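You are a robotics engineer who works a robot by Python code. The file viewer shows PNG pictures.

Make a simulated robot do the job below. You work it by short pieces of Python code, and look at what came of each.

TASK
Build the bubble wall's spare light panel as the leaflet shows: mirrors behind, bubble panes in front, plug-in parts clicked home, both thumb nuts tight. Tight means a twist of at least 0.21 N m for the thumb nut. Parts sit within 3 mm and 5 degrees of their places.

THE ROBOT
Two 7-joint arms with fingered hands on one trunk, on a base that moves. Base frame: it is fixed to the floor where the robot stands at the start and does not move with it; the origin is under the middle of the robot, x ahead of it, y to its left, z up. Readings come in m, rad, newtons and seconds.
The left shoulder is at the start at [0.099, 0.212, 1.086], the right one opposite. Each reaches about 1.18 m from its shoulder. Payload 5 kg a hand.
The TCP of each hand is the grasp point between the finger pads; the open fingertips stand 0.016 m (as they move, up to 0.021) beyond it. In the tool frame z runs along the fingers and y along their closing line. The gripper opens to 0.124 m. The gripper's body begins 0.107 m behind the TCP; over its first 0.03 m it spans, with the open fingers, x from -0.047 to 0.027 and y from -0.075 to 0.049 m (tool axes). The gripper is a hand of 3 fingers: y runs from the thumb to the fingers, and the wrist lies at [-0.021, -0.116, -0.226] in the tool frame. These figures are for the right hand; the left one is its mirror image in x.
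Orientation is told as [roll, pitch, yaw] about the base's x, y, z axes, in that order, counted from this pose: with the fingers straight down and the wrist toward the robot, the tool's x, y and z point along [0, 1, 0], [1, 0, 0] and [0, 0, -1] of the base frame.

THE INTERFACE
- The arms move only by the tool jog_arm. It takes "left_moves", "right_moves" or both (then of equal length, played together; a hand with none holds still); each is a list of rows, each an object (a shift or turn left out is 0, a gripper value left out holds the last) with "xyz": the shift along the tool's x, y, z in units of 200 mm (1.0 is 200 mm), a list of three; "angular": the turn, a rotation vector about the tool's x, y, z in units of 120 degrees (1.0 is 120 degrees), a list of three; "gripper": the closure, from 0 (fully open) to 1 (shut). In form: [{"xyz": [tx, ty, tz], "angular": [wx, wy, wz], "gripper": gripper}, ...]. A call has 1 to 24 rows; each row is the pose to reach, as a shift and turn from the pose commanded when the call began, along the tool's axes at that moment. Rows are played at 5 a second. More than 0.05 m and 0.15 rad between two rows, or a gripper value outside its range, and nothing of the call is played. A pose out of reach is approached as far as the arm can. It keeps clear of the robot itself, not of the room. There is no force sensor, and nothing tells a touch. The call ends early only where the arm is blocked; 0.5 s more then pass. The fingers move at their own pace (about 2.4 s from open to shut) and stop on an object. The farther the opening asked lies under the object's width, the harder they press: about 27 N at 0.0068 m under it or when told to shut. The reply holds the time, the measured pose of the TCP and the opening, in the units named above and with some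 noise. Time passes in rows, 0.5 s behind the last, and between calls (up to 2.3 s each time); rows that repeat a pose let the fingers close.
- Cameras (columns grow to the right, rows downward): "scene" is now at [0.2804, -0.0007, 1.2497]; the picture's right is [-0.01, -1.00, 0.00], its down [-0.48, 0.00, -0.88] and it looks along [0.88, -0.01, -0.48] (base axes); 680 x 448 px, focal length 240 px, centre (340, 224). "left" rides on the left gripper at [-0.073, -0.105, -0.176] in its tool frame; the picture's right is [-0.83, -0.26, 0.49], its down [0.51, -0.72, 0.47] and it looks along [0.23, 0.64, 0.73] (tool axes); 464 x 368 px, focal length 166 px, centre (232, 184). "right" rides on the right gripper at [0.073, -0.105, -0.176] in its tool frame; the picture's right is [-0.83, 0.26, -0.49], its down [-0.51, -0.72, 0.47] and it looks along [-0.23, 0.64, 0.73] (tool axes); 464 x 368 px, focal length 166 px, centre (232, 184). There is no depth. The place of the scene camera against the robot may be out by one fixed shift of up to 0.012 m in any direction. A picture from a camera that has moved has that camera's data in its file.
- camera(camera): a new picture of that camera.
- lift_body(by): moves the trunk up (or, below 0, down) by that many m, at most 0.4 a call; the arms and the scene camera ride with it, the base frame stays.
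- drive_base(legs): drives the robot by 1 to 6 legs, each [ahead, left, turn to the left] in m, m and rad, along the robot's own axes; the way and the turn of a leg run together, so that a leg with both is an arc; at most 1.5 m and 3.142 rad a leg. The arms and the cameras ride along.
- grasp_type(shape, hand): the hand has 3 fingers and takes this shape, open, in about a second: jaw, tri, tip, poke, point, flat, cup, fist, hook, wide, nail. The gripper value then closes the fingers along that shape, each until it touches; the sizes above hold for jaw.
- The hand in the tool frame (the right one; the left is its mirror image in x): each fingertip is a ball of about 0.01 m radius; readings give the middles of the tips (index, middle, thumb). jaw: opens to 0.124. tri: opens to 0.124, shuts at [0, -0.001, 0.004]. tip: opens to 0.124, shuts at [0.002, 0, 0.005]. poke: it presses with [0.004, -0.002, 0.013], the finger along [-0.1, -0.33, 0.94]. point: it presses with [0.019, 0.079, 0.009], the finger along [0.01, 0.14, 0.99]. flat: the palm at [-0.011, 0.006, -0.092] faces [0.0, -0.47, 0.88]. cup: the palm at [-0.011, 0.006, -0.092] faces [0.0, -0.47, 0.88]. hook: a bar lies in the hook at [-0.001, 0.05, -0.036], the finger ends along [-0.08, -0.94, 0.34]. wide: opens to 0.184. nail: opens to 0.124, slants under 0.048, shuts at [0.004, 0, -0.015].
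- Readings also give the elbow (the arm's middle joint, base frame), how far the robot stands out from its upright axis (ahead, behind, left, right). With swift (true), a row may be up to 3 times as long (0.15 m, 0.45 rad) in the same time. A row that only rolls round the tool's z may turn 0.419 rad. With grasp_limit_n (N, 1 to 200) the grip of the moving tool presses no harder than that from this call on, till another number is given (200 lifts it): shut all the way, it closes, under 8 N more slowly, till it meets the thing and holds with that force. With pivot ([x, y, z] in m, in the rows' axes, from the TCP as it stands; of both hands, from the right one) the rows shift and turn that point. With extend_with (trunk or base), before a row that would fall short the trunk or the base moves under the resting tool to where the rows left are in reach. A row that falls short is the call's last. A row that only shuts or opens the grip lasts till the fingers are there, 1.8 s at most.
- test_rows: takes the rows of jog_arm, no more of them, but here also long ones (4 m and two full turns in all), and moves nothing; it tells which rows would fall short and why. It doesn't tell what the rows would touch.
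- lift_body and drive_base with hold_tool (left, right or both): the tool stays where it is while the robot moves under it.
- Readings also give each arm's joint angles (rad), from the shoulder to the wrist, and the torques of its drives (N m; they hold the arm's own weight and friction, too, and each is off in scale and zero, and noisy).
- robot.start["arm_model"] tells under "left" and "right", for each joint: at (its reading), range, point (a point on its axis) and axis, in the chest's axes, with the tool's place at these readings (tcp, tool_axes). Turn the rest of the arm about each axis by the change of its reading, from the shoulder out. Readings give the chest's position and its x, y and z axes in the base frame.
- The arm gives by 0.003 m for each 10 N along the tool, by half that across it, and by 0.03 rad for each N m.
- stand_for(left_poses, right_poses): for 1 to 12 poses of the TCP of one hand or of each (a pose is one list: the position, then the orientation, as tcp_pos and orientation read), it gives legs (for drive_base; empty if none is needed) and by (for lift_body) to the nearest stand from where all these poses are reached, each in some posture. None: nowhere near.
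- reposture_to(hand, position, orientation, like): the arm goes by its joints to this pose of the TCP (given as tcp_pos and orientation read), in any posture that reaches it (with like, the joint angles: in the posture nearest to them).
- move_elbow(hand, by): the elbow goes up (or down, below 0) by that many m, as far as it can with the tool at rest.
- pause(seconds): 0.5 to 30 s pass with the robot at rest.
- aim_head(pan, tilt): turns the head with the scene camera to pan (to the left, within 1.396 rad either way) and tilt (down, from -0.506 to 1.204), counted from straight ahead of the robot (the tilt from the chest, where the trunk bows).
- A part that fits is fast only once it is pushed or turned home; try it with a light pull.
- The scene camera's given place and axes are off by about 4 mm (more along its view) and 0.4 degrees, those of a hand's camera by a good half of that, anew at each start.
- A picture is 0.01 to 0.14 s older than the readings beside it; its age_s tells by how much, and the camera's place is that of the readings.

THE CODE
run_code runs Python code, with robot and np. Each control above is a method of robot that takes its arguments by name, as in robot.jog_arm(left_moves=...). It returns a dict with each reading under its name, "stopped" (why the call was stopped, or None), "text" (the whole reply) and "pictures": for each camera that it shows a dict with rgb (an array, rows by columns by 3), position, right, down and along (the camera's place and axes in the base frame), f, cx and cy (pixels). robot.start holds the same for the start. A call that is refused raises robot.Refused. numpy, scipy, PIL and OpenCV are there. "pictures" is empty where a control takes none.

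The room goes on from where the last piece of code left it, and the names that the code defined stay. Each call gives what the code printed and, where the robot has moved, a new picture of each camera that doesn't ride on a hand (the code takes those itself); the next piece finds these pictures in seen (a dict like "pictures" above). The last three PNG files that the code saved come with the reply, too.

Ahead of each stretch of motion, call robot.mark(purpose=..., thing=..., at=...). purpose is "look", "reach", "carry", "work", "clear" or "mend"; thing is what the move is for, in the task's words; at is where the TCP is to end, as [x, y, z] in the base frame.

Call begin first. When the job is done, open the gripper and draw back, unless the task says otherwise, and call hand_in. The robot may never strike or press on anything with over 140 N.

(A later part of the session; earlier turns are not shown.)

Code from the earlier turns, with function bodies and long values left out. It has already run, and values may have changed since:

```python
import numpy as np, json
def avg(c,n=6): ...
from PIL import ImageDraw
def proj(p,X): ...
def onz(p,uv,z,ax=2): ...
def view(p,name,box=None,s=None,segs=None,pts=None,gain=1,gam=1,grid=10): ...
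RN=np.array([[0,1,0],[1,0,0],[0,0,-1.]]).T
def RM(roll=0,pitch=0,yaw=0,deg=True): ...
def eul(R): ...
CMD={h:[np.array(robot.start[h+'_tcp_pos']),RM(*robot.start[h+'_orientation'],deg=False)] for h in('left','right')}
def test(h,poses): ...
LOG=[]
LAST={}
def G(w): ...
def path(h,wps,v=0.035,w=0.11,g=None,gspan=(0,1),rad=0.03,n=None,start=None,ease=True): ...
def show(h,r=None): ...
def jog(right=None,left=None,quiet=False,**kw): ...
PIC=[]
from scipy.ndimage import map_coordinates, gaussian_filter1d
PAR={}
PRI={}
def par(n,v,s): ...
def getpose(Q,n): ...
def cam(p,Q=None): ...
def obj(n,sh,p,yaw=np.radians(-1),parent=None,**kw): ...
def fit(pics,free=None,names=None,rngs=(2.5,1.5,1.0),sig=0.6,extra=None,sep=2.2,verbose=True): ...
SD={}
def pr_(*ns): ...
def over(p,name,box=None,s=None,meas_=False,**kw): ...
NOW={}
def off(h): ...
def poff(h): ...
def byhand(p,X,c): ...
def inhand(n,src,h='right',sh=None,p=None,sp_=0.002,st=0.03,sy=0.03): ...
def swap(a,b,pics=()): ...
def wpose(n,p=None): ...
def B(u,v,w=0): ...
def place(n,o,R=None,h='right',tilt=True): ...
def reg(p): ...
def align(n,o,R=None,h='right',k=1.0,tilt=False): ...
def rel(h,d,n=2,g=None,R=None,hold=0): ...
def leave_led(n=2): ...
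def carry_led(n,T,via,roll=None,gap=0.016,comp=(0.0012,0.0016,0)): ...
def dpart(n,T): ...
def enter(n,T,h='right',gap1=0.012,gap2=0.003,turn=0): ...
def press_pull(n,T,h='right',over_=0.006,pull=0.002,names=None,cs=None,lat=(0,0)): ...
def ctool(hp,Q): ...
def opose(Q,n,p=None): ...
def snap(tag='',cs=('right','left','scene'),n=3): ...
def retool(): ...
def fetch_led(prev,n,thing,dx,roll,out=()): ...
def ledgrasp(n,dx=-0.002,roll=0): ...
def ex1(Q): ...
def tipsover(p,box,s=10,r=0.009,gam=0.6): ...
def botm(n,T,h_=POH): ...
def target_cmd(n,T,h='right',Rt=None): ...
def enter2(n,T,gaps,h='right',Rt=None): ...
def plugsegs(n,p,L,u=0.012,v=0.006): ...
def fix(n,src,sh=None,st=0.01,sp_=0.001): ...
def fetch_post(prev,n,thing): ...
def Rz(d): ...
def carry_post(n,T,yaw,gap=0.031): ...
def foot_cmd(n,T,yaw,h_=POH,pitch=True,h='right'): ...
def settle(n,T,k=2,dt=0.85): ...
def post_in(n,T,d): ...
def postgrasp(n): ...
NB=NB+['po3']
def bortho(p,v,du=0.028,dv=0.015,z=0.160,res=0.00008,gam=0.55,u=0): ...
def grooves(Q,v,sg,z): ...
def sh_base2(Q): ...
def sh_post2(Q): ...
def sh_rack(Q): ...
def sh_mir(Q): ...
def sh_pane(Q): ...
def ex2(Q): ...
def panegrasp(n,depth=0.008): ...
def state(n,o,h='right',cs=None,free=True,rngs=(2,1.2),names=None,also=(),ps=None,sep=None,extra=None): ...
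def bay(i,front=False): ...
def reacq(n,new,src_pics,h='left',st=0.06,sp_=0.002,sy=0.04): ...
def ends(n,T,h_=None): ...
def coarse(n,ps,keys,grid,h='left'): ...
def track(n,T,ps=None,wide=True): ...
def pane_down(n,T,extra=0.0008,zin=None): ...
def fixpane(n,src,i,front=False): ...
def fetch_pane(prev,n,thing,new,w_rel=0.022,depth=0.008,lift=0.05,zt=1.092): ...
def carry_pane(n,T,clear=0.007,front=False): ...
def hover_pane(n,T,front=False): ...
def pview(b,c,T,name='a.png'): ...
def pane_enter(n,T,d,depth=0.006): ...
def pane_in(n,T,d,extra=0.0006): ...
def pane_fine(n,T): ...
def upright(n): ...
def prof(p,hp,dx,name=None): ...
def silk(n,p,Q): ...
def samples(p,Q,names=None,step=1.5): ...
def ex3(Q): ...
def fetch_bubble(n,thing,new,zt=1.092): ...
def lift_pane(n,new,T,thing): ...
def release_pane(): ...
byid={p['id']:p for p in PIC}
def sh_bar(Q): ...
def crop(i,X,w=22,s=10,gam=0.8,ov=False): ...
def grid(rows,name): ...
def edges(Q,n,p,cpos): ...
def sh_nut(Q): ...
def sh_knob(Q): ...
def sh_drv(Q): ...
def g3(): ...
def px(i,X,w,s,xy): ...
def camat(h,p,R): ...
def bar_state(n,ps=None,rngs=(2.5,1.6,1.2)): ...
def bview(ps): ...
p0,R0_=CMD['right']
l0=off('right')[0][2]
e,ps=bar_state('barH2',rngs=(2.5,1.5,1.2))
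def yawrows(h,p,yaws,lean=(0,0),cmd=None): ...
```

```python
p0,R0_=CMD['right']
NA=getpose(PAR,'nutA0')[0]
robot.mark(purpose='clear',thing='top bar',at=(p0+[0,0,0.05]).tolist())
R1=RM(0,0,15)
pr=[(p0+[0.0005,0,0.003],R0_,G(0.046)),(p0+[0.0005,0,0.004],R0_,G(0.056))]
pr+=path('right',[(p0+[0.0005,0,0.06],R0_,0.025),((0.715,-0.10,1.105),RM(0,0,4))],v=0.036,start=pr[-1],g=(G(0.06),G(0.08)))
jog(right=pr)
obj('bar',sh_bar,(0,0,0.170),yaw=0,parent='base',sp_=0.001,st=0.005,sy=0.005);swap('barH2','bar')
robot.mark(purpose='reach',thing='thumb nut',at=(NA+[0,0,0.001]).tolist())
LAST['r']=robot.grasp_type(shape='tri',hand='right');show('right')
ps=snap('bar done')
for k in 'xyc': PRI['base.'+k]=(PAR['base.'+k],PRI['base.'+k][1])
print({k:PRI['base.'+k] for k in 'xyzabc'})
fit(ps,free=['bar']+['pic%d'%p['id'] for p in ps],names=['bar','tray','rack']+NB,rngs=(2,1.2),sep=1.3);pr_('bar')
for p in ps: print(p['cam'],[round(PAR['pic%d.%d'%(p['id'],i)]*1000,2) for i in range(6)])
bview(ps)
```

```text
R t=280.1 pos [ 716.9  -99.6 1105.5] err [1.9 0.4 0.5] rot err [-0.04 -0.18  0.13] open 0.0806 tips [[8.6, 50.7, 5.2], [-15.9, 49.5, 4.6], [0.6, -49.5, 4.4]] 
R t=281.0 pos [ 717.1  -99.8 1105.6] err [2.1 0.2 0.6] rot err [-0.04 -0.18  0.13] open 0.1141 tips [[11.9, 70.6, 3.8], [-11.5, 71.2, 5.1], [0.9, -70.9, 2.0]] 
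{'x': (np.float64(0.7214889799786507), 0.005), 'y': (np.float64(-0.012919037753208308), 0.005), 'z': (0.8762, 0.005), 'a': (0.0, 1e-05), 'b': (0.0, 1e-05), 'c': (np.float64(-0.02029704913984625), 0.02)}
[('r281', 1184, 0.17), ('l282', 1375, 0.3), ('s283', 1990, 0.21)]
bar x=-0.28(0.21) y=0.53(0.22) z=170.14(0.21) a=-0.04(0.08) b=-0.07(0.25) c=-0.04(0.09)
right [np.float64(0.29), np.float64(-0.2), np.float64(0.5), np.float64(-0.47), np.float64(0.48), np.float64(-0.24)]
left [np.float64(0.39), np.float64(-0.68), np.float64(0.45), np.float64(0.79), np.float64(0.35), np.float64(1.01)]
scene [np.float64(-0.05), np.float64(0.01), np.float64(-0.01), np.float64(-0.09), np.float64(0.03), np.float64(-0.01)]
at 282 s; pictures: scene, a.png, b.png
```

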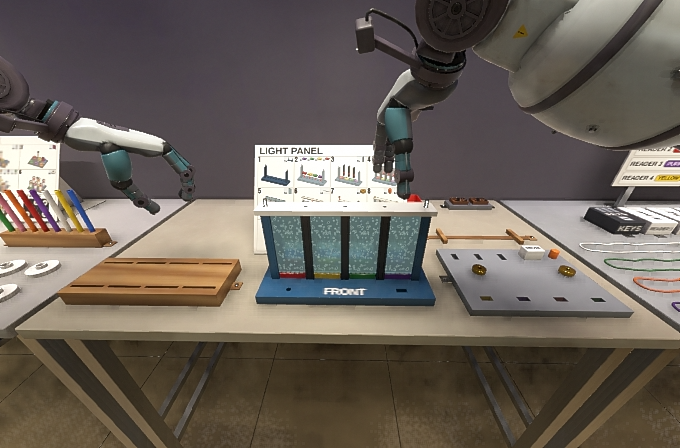

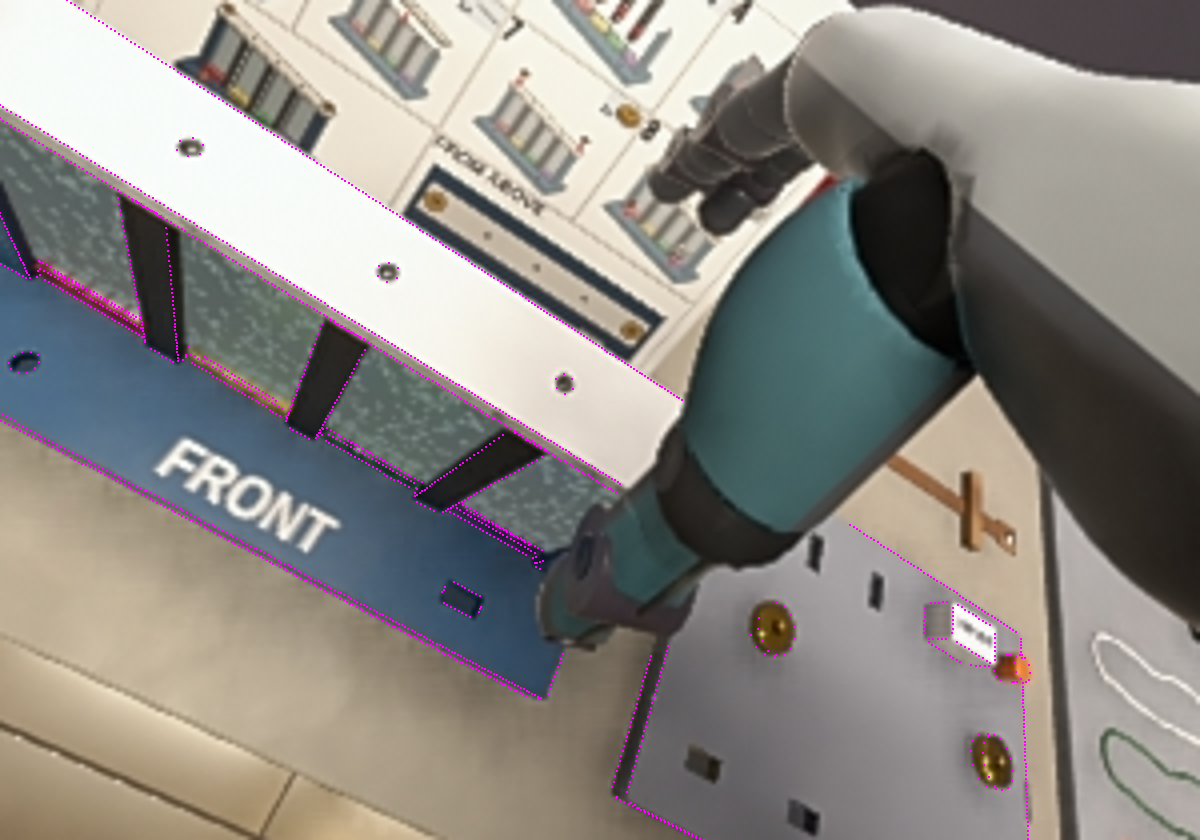

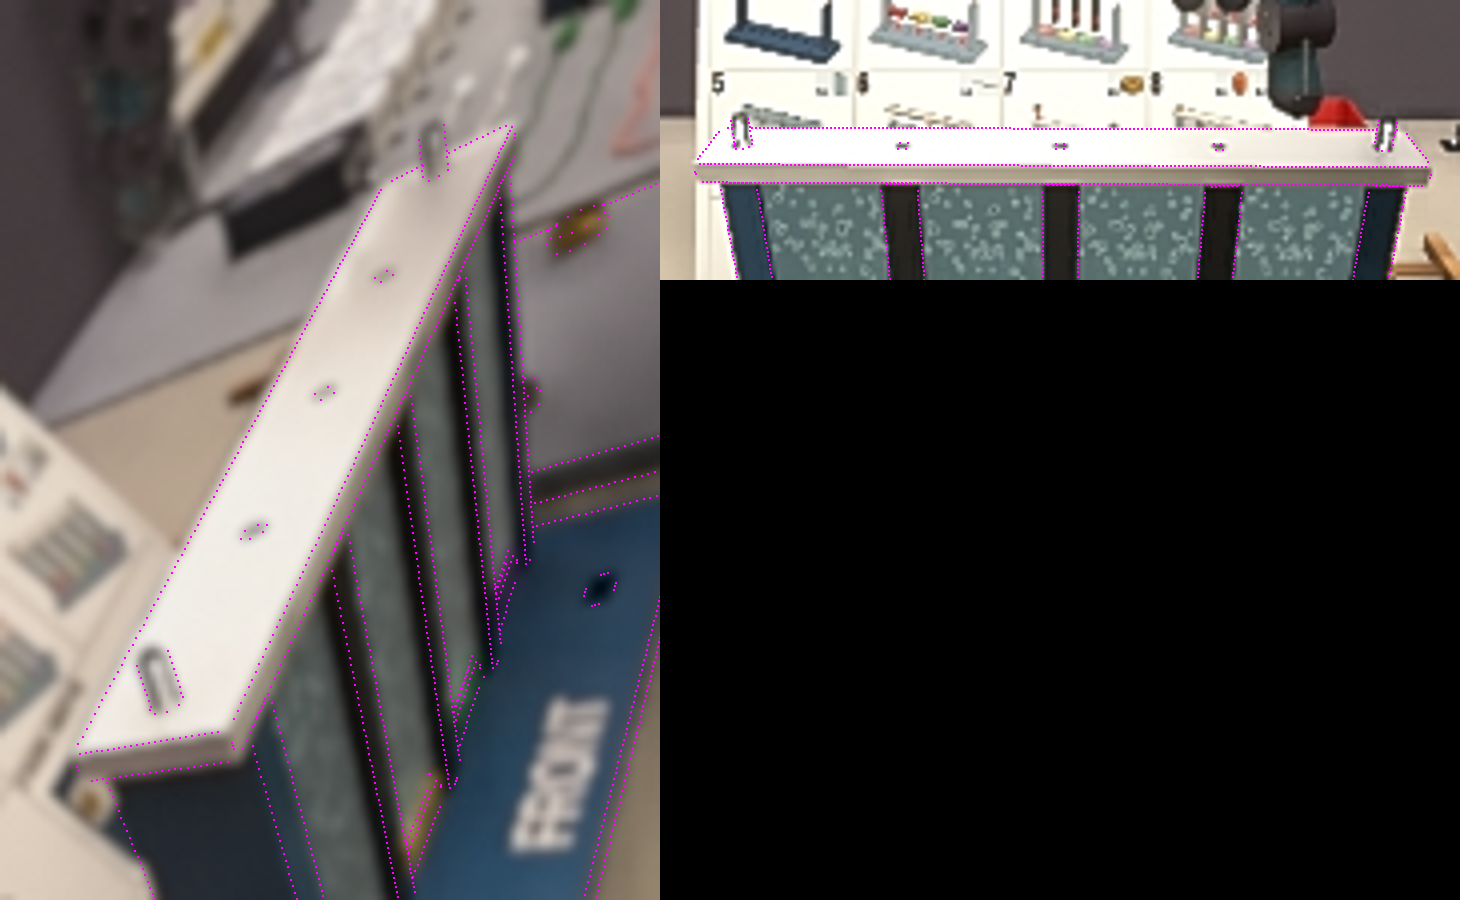

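```python
Rg=RM(0,0,20);p0,R0_=CMD['right'];OR=np.array([0.0014,0.0002,0.0002])
gp=NA+[0,0,0.0009]-OR
pr=path('right',[((0.72,-0.30,1.105),RM(0,0,15),0.06),(np.r_[gp[:2],0.97],Rg,0.03),(gp+[0,0,0.012],Rg)],v=0.04,g=(0,G(0.046)),gspan=(0,0.6))
jog(right=pr)
a,c=snap('nutA pre',('right','scene'))
state('nutA0',NA,'right',names=['nutA0','nutB0','tray','drv0','bar']+NB,ps=[a,c],sep=1.2)
over(a,'a.png',(170,170,330,330),7)
```

```text
R t=287.2 pos [ 730.  -327.2  895.9] err [ 1.8 -0.   0.2] rot err [-0.05 -0.02 -0.18] open 0.0453 tips [[12.0, 32.8, 4.3], [-11.9, 32.6, 5.0], [-0.7, -33.6, 3.3]] 
[('r284', 1767, 0.41), ('s285', 1626, 0.23)]
part-place [ 1.08 -0.93  1.01] turn [0.   0.   0.16]
nutA0 x=730.69(2.10) y=-327.95(1.54) z=884.01(3.06)
right actual [ 729.58 -326.44  895.82] eul [-0.14  0.07 19.7 ] act-cmd [1.35 0.76 0.12] [-0.16  0.02 -0.3 ]
at 287 s; pictures: scene, a.png
```

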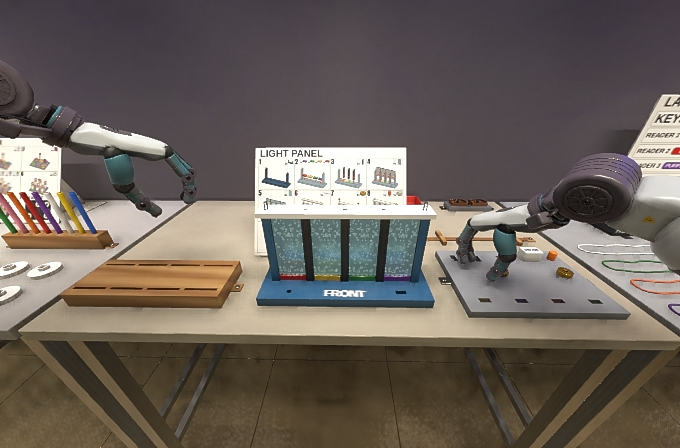

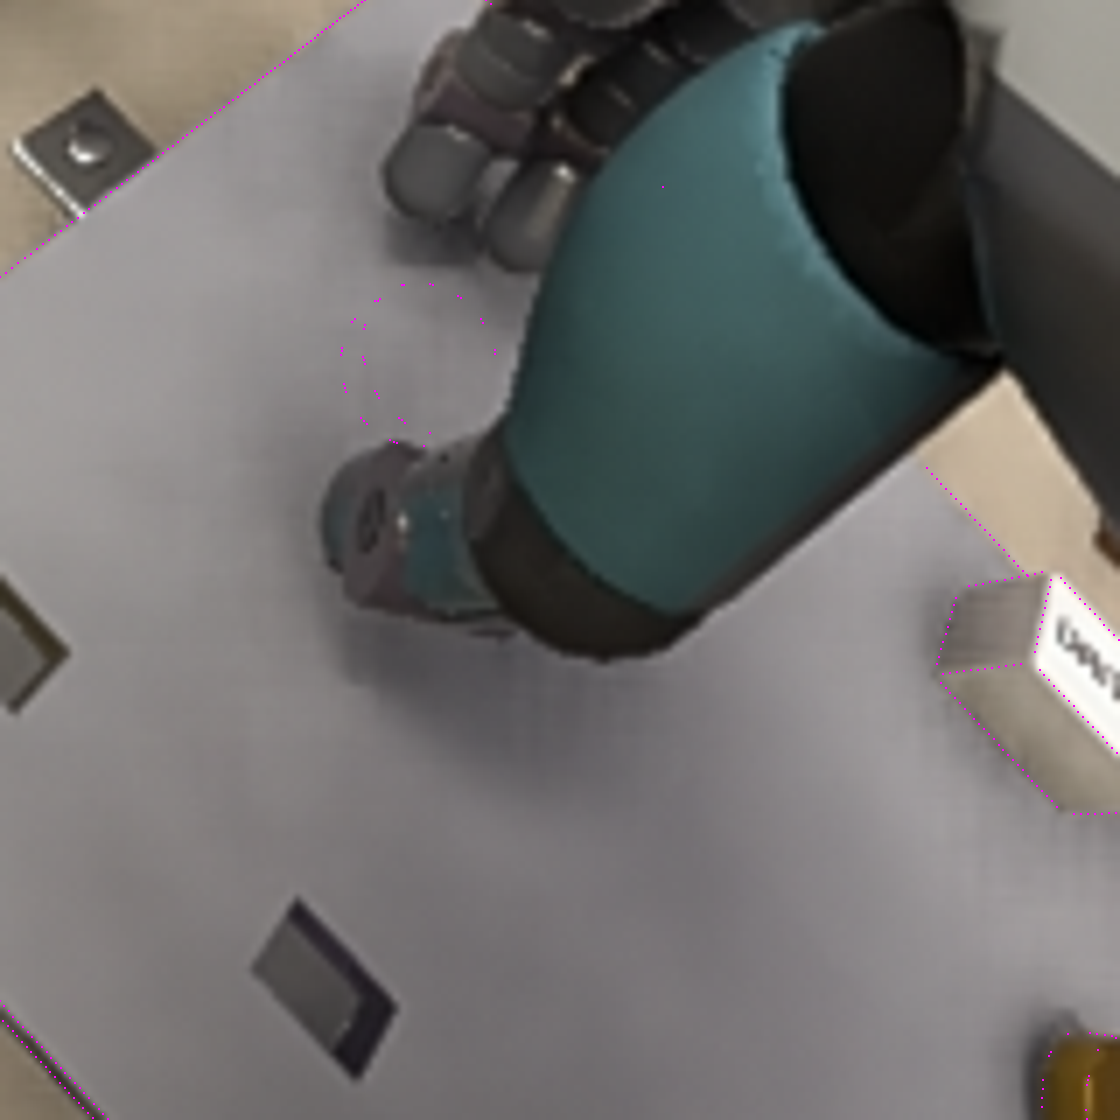

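```python
b=avg('left',3)
grid([[view(c,'tmp_.jpg',(440,225,600,310),8,gam=0.8)],[view(byid[283],'tmp_.jpg',(440,245,600,310),8,gam=0.8)]],'a.png')
view(a,'b.png',None,3,gam=0.8)
print(LAST['r']['text']);print(len(pr));print([(np.round(p[0]*1000).tolist(),round(p[2],2)) for p in pr])
```

```text
Traceback (most recent call last):
  File "code137", line 2, in <module>
    grid([[view(c,'tmp_.jpg',(440,225,600,310),8,gam=0.8)],[view(byid[283],'tmp_.jpg',(440,245,600,310),8,gam=0.8)]],'a.png')
                                                                 ~~~~^^^^^
KeyError: 283
at 287 s; pictures: none, as the robot has not moved
```

```python
byid={p['id']:p for p in PIC}
grid([[view(c,'tmp_.jpg',(440,225,600,310),8,gam=0.8)],[view(byid[283],'tmp_.jpg',(440,245,600,310),8,gam=0.8)]],'a.png')
view(a,'b.png',None,3,gam=0.8)
print(LAST['r']['text']);print(len(pr));print([(np.round(p[0]*1000).tolist(),round(p[2],2)) for p in pr])
```

```text
time: 287.2
left_tcp_pos: [0.7456, 0.3474, 1.0495]
left_orientation: [-0.003, -0.17, -0.788]
left_opening: 0.0409
left_shape: jaw
left_fingertips: [[-0.0081, 0.0292, 0.0054], [0.0155, 0.0295, 0.0043], [-0.0007, -0.0309, 0.003]]
left_joint angles: [2.175, 1.25, -1.19, 1.787, 1.838, -1.126, -0.248]
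left_joint torques: [30.93, 3.65, 17.34, -2.04, 0.38, 1.99, 0.01]
left_elbow: [0.2821, 0.655, 1.0966]
right_tcp_pos: [0.73, -0.3272, 0.8959]
right_orientation: [-0.001, 0.0, 0.346]
right_opening: 0.0453
right_shape: tri
right_fingertips: [[0.012, 0.0328, 0.0043], [-0.0119, 0.0326, 0.005], [-0.0007, -0.0336, 0.0033]]
right_joint angles: [1.936, 1.243, -1.187, 2.002, -1.854, 1.133, -2.707]
right_joint torques: [34.07, 4.99, 21.7, 0.92, -0.2, -0.94, -0.46]
right_elbow: [0.281, -0.6521, 1.055]
right joints allow a turn about the tool's z of: [5.934, -0.175]
trunk travel left (down, up): [-0.275, 0.288]
robot x, y, heading: [-0.0005, 0.0021, 0.001]
stands out: [0.815, 0.297, 0.739, 0.741]
chest position: [0.0812, 0.0, 1.1008]
chest axes: [[0.8088, 0.0, -0.588], [0.0, 1.0, 0.0001], [0.588, -0.0001, 0.8088]]
head pan, tilt: [-0.007, 0.501]
12
[([716.0, -121.0, 1105.0], 0.09), ([716.0, -154.0, 1105.0], 0.17), ([717.0, -192.0, 1105.0], 0.26), ([718.0, -229.0, 1105.0], 0.35), ([719.0, -266.0, 1101.0], 0.44), ([721.0, -297.0, 1081.0], 0.52), ([724.0, -312.0, 1047.0], 0.61), ([726.0, -319.0, 1011.0], 0.63), ([728.0, -325.0, 974.0], 0.63), ([728.0, -327.0, 937.0], 0.63), ([728.0, -327.0, 909.0], 0.63), ([728.0, -327.0, 896.0], 0.63)]
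at 287 s; pictures: a.png, b.png
```

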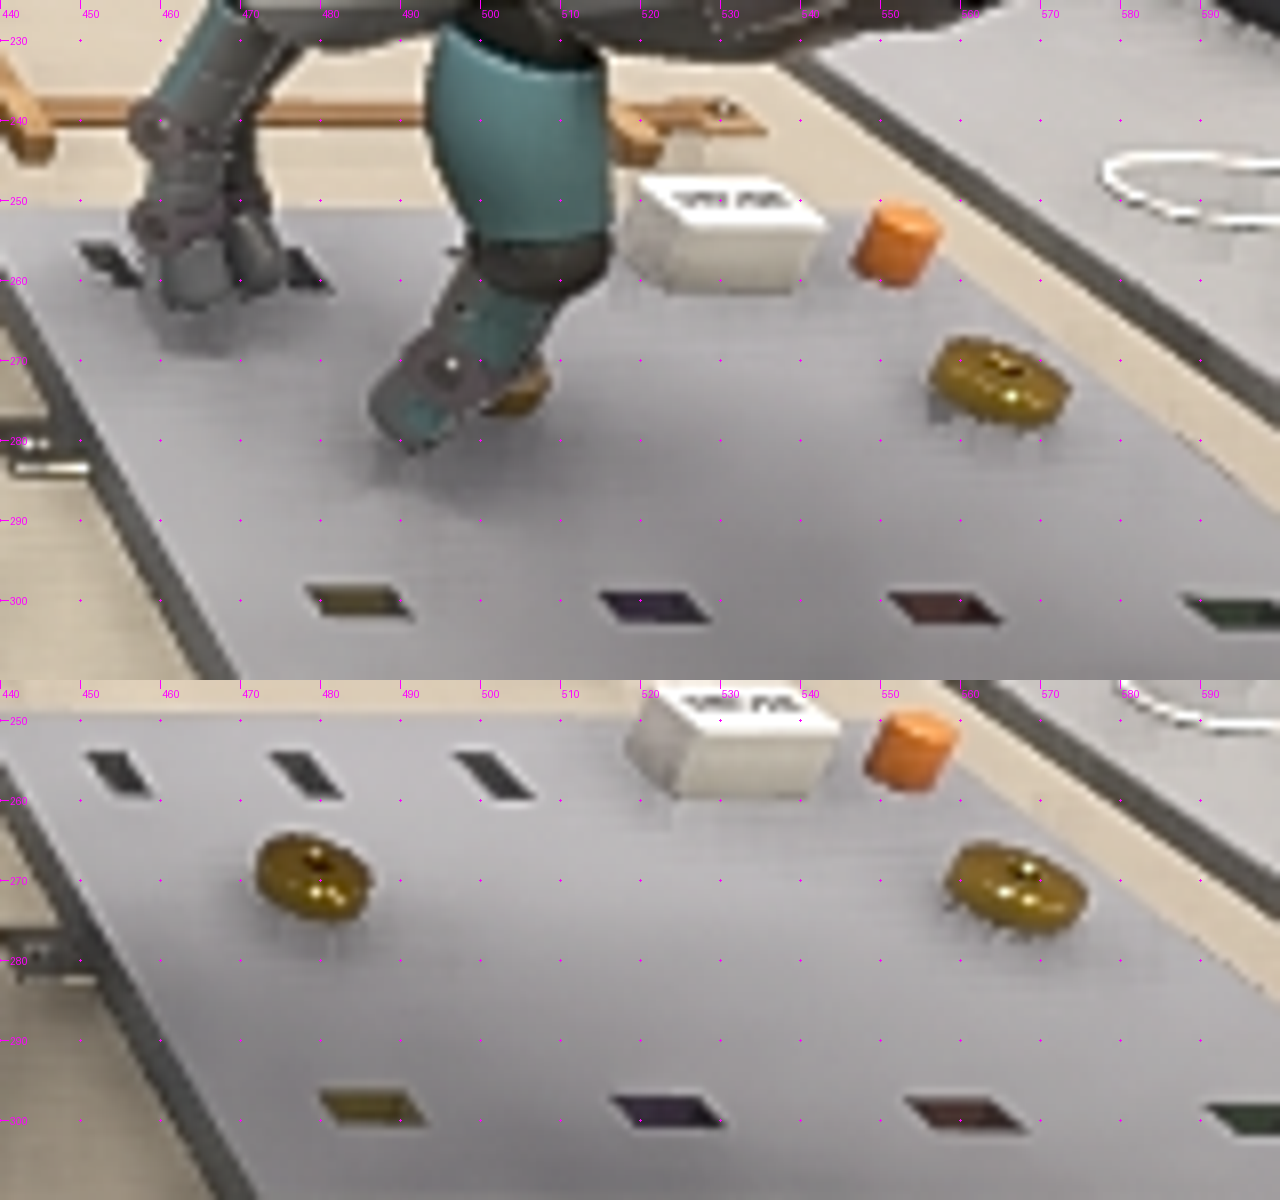

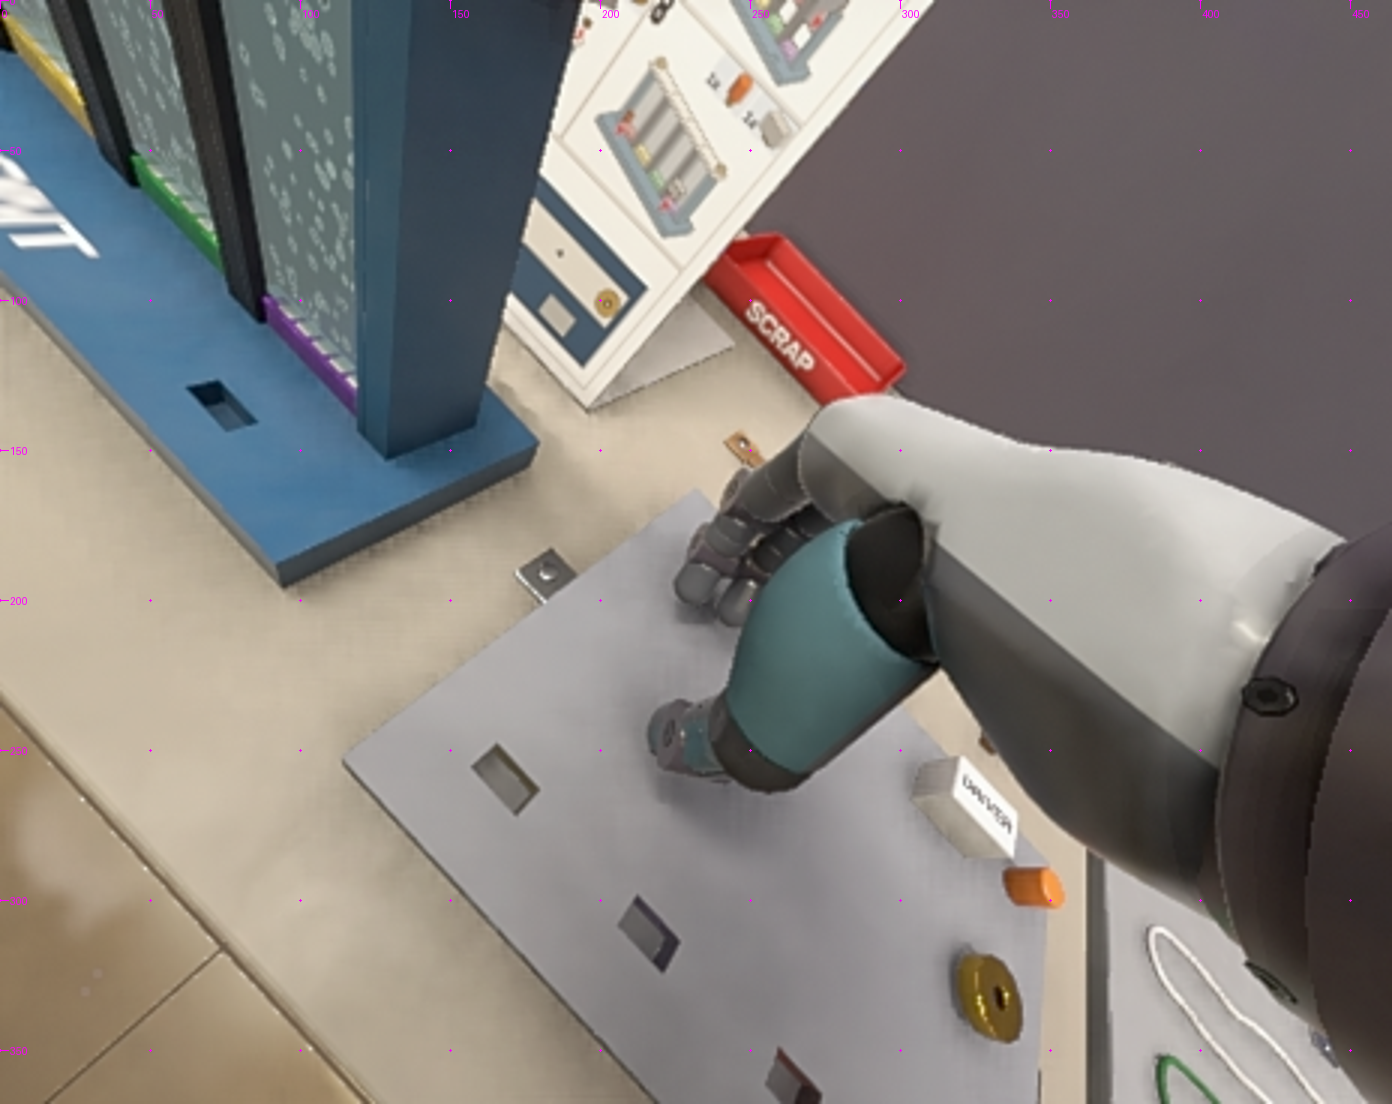

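```python
b,c2=snap('nut moved',('left','scene'))
fit([b,c2],free=['pic%d'%p['id'] for p in (b,c2)],names=['bar','tray','rack','drv0','nutB0']+NB,rngs=(2,1.2),sep=1.3)
X=onz(cam(c2),np.array([501.3,272.3]),0.8785);print(X)
par('nutA0.x',X[0],0.004);par('nutA0.y',X[1],0.004);par('nutA0.z',0.883,0.0005)
grid([[over(c2,None,(470,250,530,295),14,gam=0.8)],[over(b,None,(335,5,405,60),12,gam=0.7)]],'a.png')
print(LOG[-1][0]['time'],LOG[-2][0]['time'])
```

```text
[('l286', 1387, 0.28), ('s287', 2025, 0.22)]
[ 0.7265 -0.3807  0.8785]
287.2 280.1
at 287 s; pictures: a.png
```

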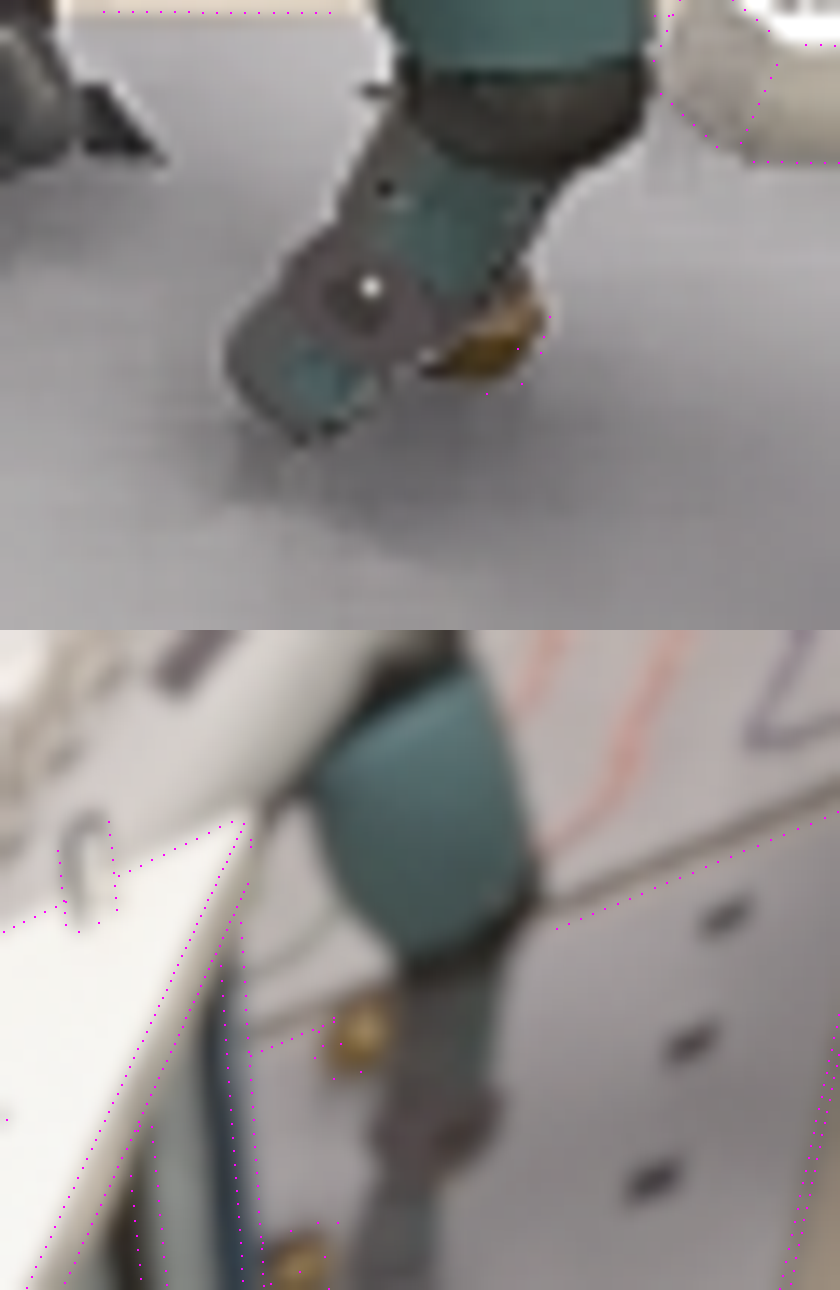

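```python
p0,R0_=CMD['right'];NA=np.array([0.7285,-0.381,0.883]);gp=NA+[0,0,0.0009]-OR
robot.mark(purpose='mend',thing='thumb nut',at=(NA+[0,0,0.001]).tolist())
pr=path('right',[(p0+[0,-0.005,0.016],R0_,0.01),(gp+[0,0.004,0.027],R0_,0.01),(gp+[0,0,0.018],R0_)],v=0.018)
jog(right=pr)
a,c=snap('nutA pre',('right','scene'))
par('nutA0.x',NA[0],0.004);par('nutA0.y',NA[1],0.004);par('nutA0.z',0.883,0.002)
state('nutA0',NA,'right',names=['nutA0','nutB0','tray','drv0','bar']+NB,ps=[a,c],sep=1.2,rngs=(3,2,1.2))
grid([[over(a,None,(200,190,270,260),10),over(c,None,(470,245,540,295),10)]],'a.png')
```

```text
R t=288.9 pos [ 728.6 -379.9  903.5] err [1.5 1.3 1.8] rot err [-0.05 -0.02 -0.18] open 0.0453 tips [[12.0, 32.8, 4.3], [-11.9, 32.6, 5.0], [-0.7, -33.6, 3.3]] 
[('r288', 1521, 0.27), ('s289', 1608, 0.22)]
part-place [ 0.88 -0.38 -0.04] turn [0.   0.   0.16]
nutA0 x=729.37(0.56) y=-381.39(0.44) z=882.96(0.76)
right actual [ 729.01 -380.41  902.54] eul [-0.07 -0.09 19.72] act-cmd [1.91 0.79 0.84] [-0.04 -0.11 -0.28]
at 289 s; pictures: scene, a.png
```

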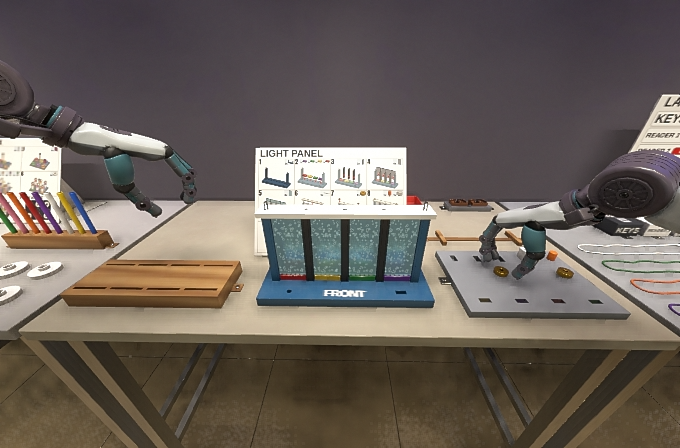

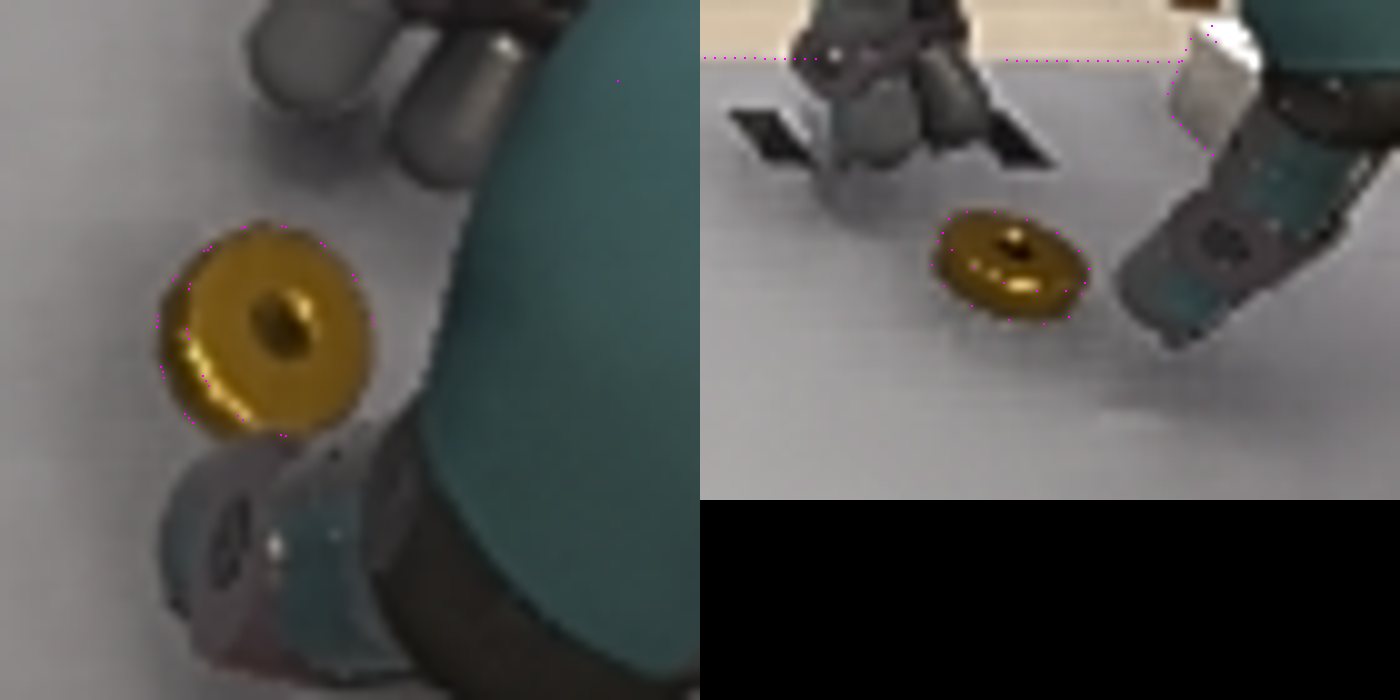

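```python
NA=getpose(PAR,'nutA0')[0].copy();NA[2]=0.883
p0,R0_=CMD['right'];q=p0+(NA+[0,0,0.0007]-NOW['tool']['right'][0])+[0,0,0.0003]
robot.mark(purpose='reach',thing='thumb nut',at=(NA+[0,0,0.001]).tolist())
jog(right=[(q+[0,0,0.011],R0_,G(0.041)),(q+[0,0,0.004],R0_,G(0.037)),(q,R0_,G(0.034)),(q,R0_,1.0)],grasp_limit_n=15)
a,c=snap('nutA held',('right','scene'))
inhand('nH0','nutA0',h='right',st=0.03,sy=1e-5,sp_=0.0015);swap('nutA0','nH0',[a,c])
state('nH0',NA,'right',names=['nH0','nutB0','tray','drv0','bar']+NB,ps=[a,c],sep=1.2,rngs=(2,1.2))
grid([[over(a,None,(200,180,270,250),10),over(c,None,(470,245,540,295),10)]],'a.png')
```

```text
R t=290.8 pos [ 729.3 -381.6  884.8] err [1.8 0.6 1.6] rot err [-0.05 -0.02 -0.18] open 0.0219 tips [[13.0, 19.6, 5.8], [-11.4, 21.3, 4.9], [-0.6, -24.9, 4.1]] 
[('r290', 1390, 0.63), ('s291', 1603, 0.22)]
part-place [ 0.45 -0.81 -0.67] turn [-0.08  0.02  0.11]
nH0 x=0.51(0.69) y=-0.48(0.60) z=-2.39(0.77) a=-0.06(1.53) b=0.09(1.50)
right actual [ 729.15 -381.93  884.71] eul [-0.04 -0.05 19.83] act-cmd [1.69 0.24 1.55] [-0.02 -0.06 -0.17]
at 291 s; pictures: scene, a.png
```

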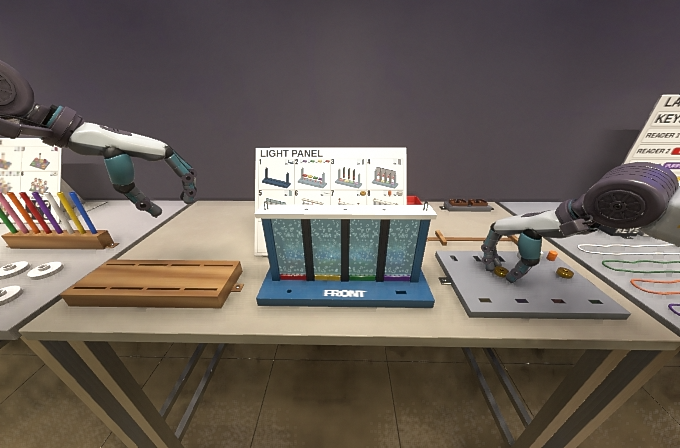

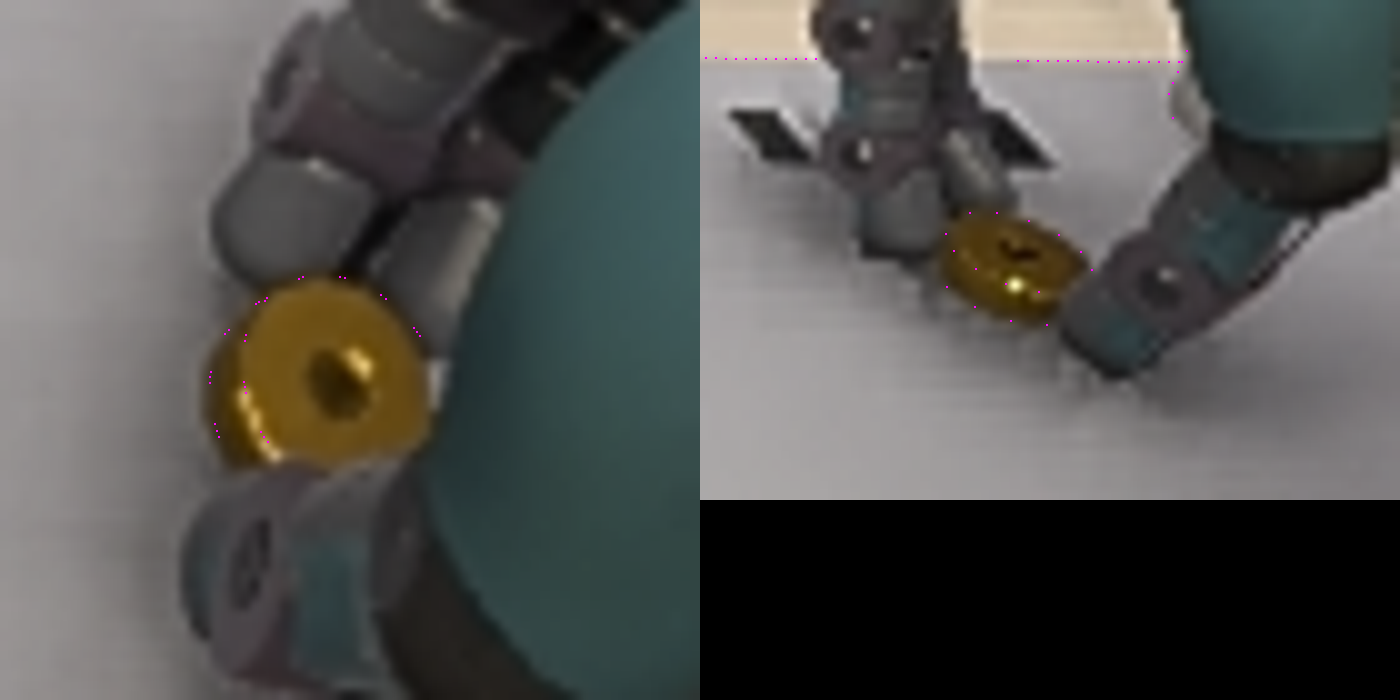

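```python
from scipy.optimize import least_squares
from scipy.ndimage import gaussian_filter
def yel(p):
    a=p['rgb'].astype(np.float32);s=a.sum(2)+30
    return gaussian_filter((a[...,0]*0.6+a[...,1]*0.4-a[...,2]),0.3),gaussian_filter(((a[...,0]*0.6+a[...,1]*0.4-a[...,2])/s),0.3)
def sil(o,R,r,h,cpos,N=72):
    "silhouette points of a can (top centre o) and outward 3-D directions"
    c=R.T@(cpos-o);an=np.arange(N)*2*np.pi/N;n=np.stack([np.cos(an),np.sin(an),0*an],1);face=(n[:,:2]@c[:2]-r)>0
    X=n*r;X[face,2]=-h;return X,n
def nutfit(n,ps,r=None,h=None,free='xyzab',sig=0.35,rng=2.2,show_=None,kind=0):
    r=r or PAR['nt.r'];h=h or PAR['nt.h'];keys=[n+'.'+k for k in free];mu=np.array([PRI[k][0] for k in keys]);sd=np.array([PRI[k][1] for k in keys])
    for rg in (rng,1.4,1.0):
        M=[]
        for p in ps:
            c=cam(p);o,R=opose(PAR,n,p);X,nn=sil(o,R,r,h,c['position']);W=X@R.T+o;uv=proj(c,W);tg=proj(c,W+np.cross([0,0,1],nn)@R.T*1e-4)-uv
            N_=np.stack([tg[:,1],-tg[:,0]],1);N_/=np.linalg.norm(N_,axis=1)[:,None];cen=proj(c,o-R[:,2]*h/2)[0];N_*=np.sign(((uv-cen)*N_).sum(1))[:,None]
            if 'yel' not in p: p['yel']=yel(p)
            Y=p['yel'][kind];oo=np.arange(-rg-1.5,rg+1.51,0.125);q=uv[:,None]+oo[None,:,None]*N_[:,None]-0.5
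            pf=map_coordinates(Y,[q[...,1],q[...,0]],order=3,mode='nearest');g=-gaussian_filter1d(pf,3,axis=1,order=1);g[:,abs(oo)>rg]=0
            j=g.argmax(1);ok=(g.max(1)>0.3*np.percentile(g.max(1),80))&(abs(oo[j])<rg-0.1)&(pf[:,-1]<0.55*pf[:,:len(oo)//2].max(1))
            hid=byhand(p,W,c['position'])
            M.append((p,c,X[ok],(uv+oo[j][:,None]*N_)[ok],N_[ok],np.where(hid[ok],0.35,1.0)))
        def res(x):
            for k,v in zip(keys,x[:len(keys)]): PAR[k]=v
            out=[]
            for i,(p,c,X,uv,N_,w) in enumerate(M):
                o,R=opose(PAR,n,p);e=((proj(c,X@R.T+o)-uv)*N_).sum(1)+x[len(keys)+i] if len(X) else np.zeros(0)
                out.append(np.sign(e)*np.sqrt(np.log1p((e/0.4)**2))*0.4/sig*w*0.5)
            return np.r_[np.concatenate(out),(x[:len(keys)]-mu)/sd,x[len(keys):]/0.15]
        s=least_squares(res,np.r_[[PAR[k] for k in keys],np.zeros(len(M))],x_scale=np.r_[sd,np.ones(len(M))*0.15]);res(s.x)
    SD.update(dict(zip(keys,np.sqrt(np.diag(np.linalg.inv(s.jac.T@s.jac))))));print('nutfit',[(m[0]['cam'][0],len(m[2])) for m in M],'bias',s.x[len(keys):].round(2));pr_(n)
    if show_:
        ims=[]
        for p,c,X,uv,N_,w in M:
            o,R=opose(PAR,n,p);u=proj(c,o-R[:,2]*h/2)[0];wd=22 if p['cam']!='scene' else 16;S_=int(240/wd);box=(int(u[0])-wd,int(u[1])-wd,int(u[0])+wd,int(u[1])+wd+0)
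            im=over(p,None,box,S_,gam=0.8);d=ImageDraw.Draw(im)
            for q in proj(c,sil(o,R,r,h,c['position'])[0]@R.T+o): x,y=(q-box[:2])*S_;d.rectangle([x-0.5,y-0.5,x+0.5,y+0.5],fill=(0,255,255))
            for q in uv: x,y=(q-box[:2])*S_;d.rectangle([x-0.5,y-0.5,x+0.5,y+0.5],fill=(255,0,0))
            ims.append(im)
        grid([ims],show_)
nutfit('nH0',[a,c],show_='b.png')
TN=B(0,-0.158,0.187+0.014)   # nut's top when its collar rests on the stud's end
Ry=RM(0,0,35);t_=getpose(PAR,'nH0')[0];tp=TN+[0,0,0.005]-(Ry@RN.T)@t_-OR
robot.mark(purpose='carry',thing='thumb nut',at=(tp+OR-[0,0,0.005]).tolist())
p0,R0_=CMD['right']
pr=path('right',[(p0+[0,0,0.03],R0_,0.02),((0.722,-0.30,1.10),RM(0,0,25),0.05),((tp[0],tp[1]-0.004,1.098),Ry,0.012),(tp,Ry)],v=0.034)
print(len(pr),test('right',pr));jog(right=pr+[pr[-1]])
def nut_state(n,TN,ps=None,free='xyzab',name='a.png',rng=2.2):
    ps=ps or snap(n,('right','left','scene'))
    fit(ps,free=['pic%d'%p['id'] for p in ps],names=['bar','tray','rack','b1','b2','b3','b4']+NB,rngs=(2,1.2),sep=1.3);retool()
    nutfit(n,ps,free=free,show_=name,rng=rng);w,R=opose(PAR,n,NOW);Rb=getpose(PAR,'base')[1]
    d=Rb.T@(w-TN);print('nut top - place',np.round(d*1000,2),'collar foot',np.round(Rb.T@(w-R[:,2]*0.014-TN+[0,0,0.014])*1000,2),'tilt',np.round(np.degrees(R[:2,2]),2));poff('right');return d,ps
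ps=snap('nH1',('right','left','scene'));reacq('nH0','nH1',ps,h='right',st=0.04,sp_=0.001,sy=1e-5)
d,ps=nut_state('nH1',TN,ps)
```

```text
nutfit [('r', 26), ('s', 52)] bias [-0.08 -0.18]
nH0 x=-0.32(0.58) y=-0.84(0.61) z=-2.09(0.64) a=1.37(1.53) b=1.49(1.46)
13 every row is in reach
right fingertips at the last pose, as now bent (base frame): [[0.726, -0.148, 1.077], [0.742, -0.168, 1.078], [0.697, -0.184, 1.079]]
R t=293.8 pos [ 718.2 -168.6 1083.5] err [1.5 1.6 0.3] rot err [-0.19 -0.13  0.12] open 0.0207 tips [[12.2, 18.5, 5.3], [-11.6, 20.2, 4.8], [0.3, -21.0, 3.0]] 
[('r292', 1572, 0.21), ('l293', 1383, 0.29), ('s294', 1981, 0.21)]
nutfit [('r', 41), ('l', 18), ('s', 39)] bias [-0.06 -0.03  0.02]
nH1 x=-0.05(0.40) y=-0.81(0.38) z=-1.65(0.30) a=0.48(1.51) b=1.39(1.46)
nut top - place [1.6  1.36 5.49] collar foot [1.27 1.36 5.49] tilt [ 1.35 -0.04]
right actual [ 719.48 -168.87 1083.43] eul [-0.14 -0.05 35.02] act-cmd [2.82 1.34 0.24] [-0.08 -0.12  0.02]
at 294 s; pictures: scene, b.png, a.png
```

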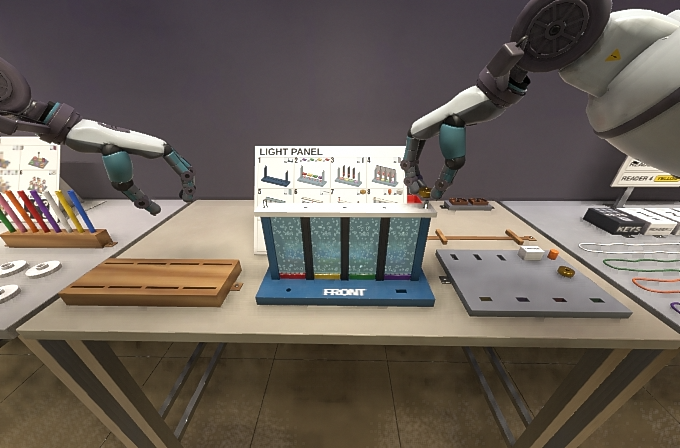

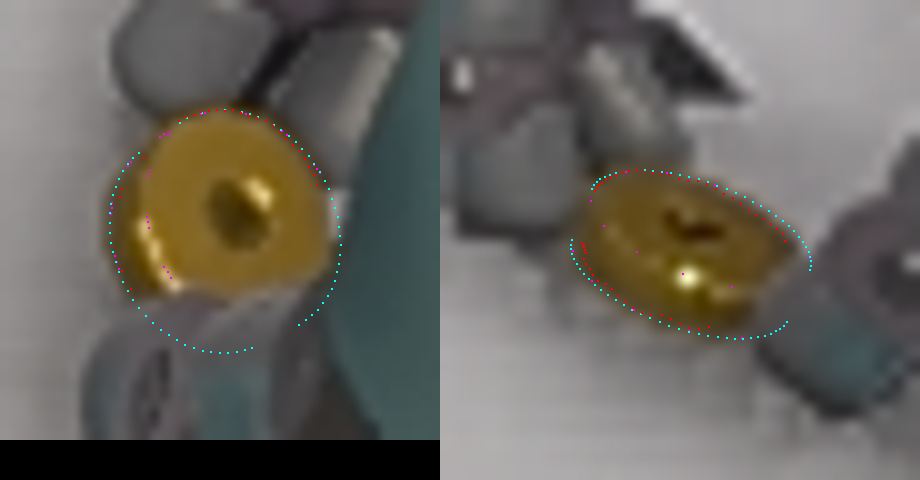

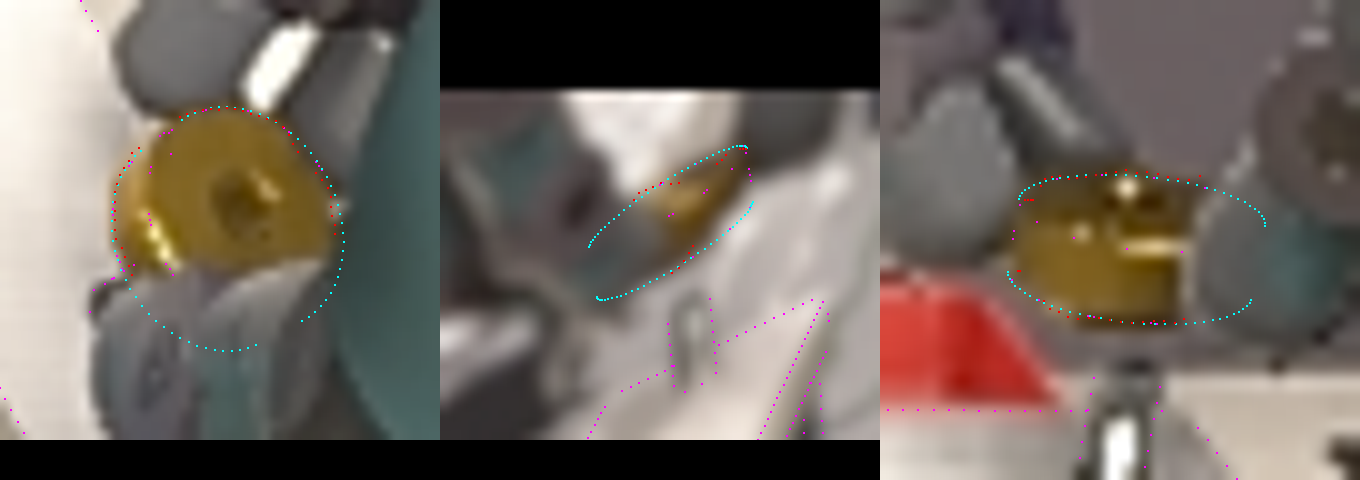

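```python
p0,R0_=CMD['right'];Rb=getpose(PAR,'base')[1];q=p0-Rb@np.array([1.4,1.45,0])/1000
jog(right=[(q+[0,0,-0.002],R0_,None),(q+[0,0,-0.004],R0_,None)])
d,ps=nut_state('nH1',TN)
```

```text
R t=294.5 pos [ 716.8 -172.7 1079.6] err [ 1.6 -1.1  0.4] rot err [-0.14 -0.1   0.12] open 0.0207 tips [[12.2, 18.5, 5.3], [-11.6, 20.2, 4.8], [0.3, -21.0, 3.0]] 
[('r295', 1584, 0.16), ('l296', 1379, 0.3), ('s297', 1980, 0.2)]
nutfit [('r', 45), ('l', 26), ('s', 34)] bias [-0.07 -0.03  0.03]
nH1 x=0.37(0.39) y=-1.03(0.35) z=-2.51(0.26) a=2.25(1.42) b=1.62(1.36)
nut top - place [ 0.63 -0.92  1.02] collar foot [ 0.11 -0.49  1.04] tilt [ 2.06 -1.78]
right actual [ 717.99 -171.18 1079.83] eul [-0.04 -0.03 34.99] act-cmd [2.76 0.45 0.64] [-0.01 -0.05 -0.01]
at 295 s; pictures: scene, a.png
```

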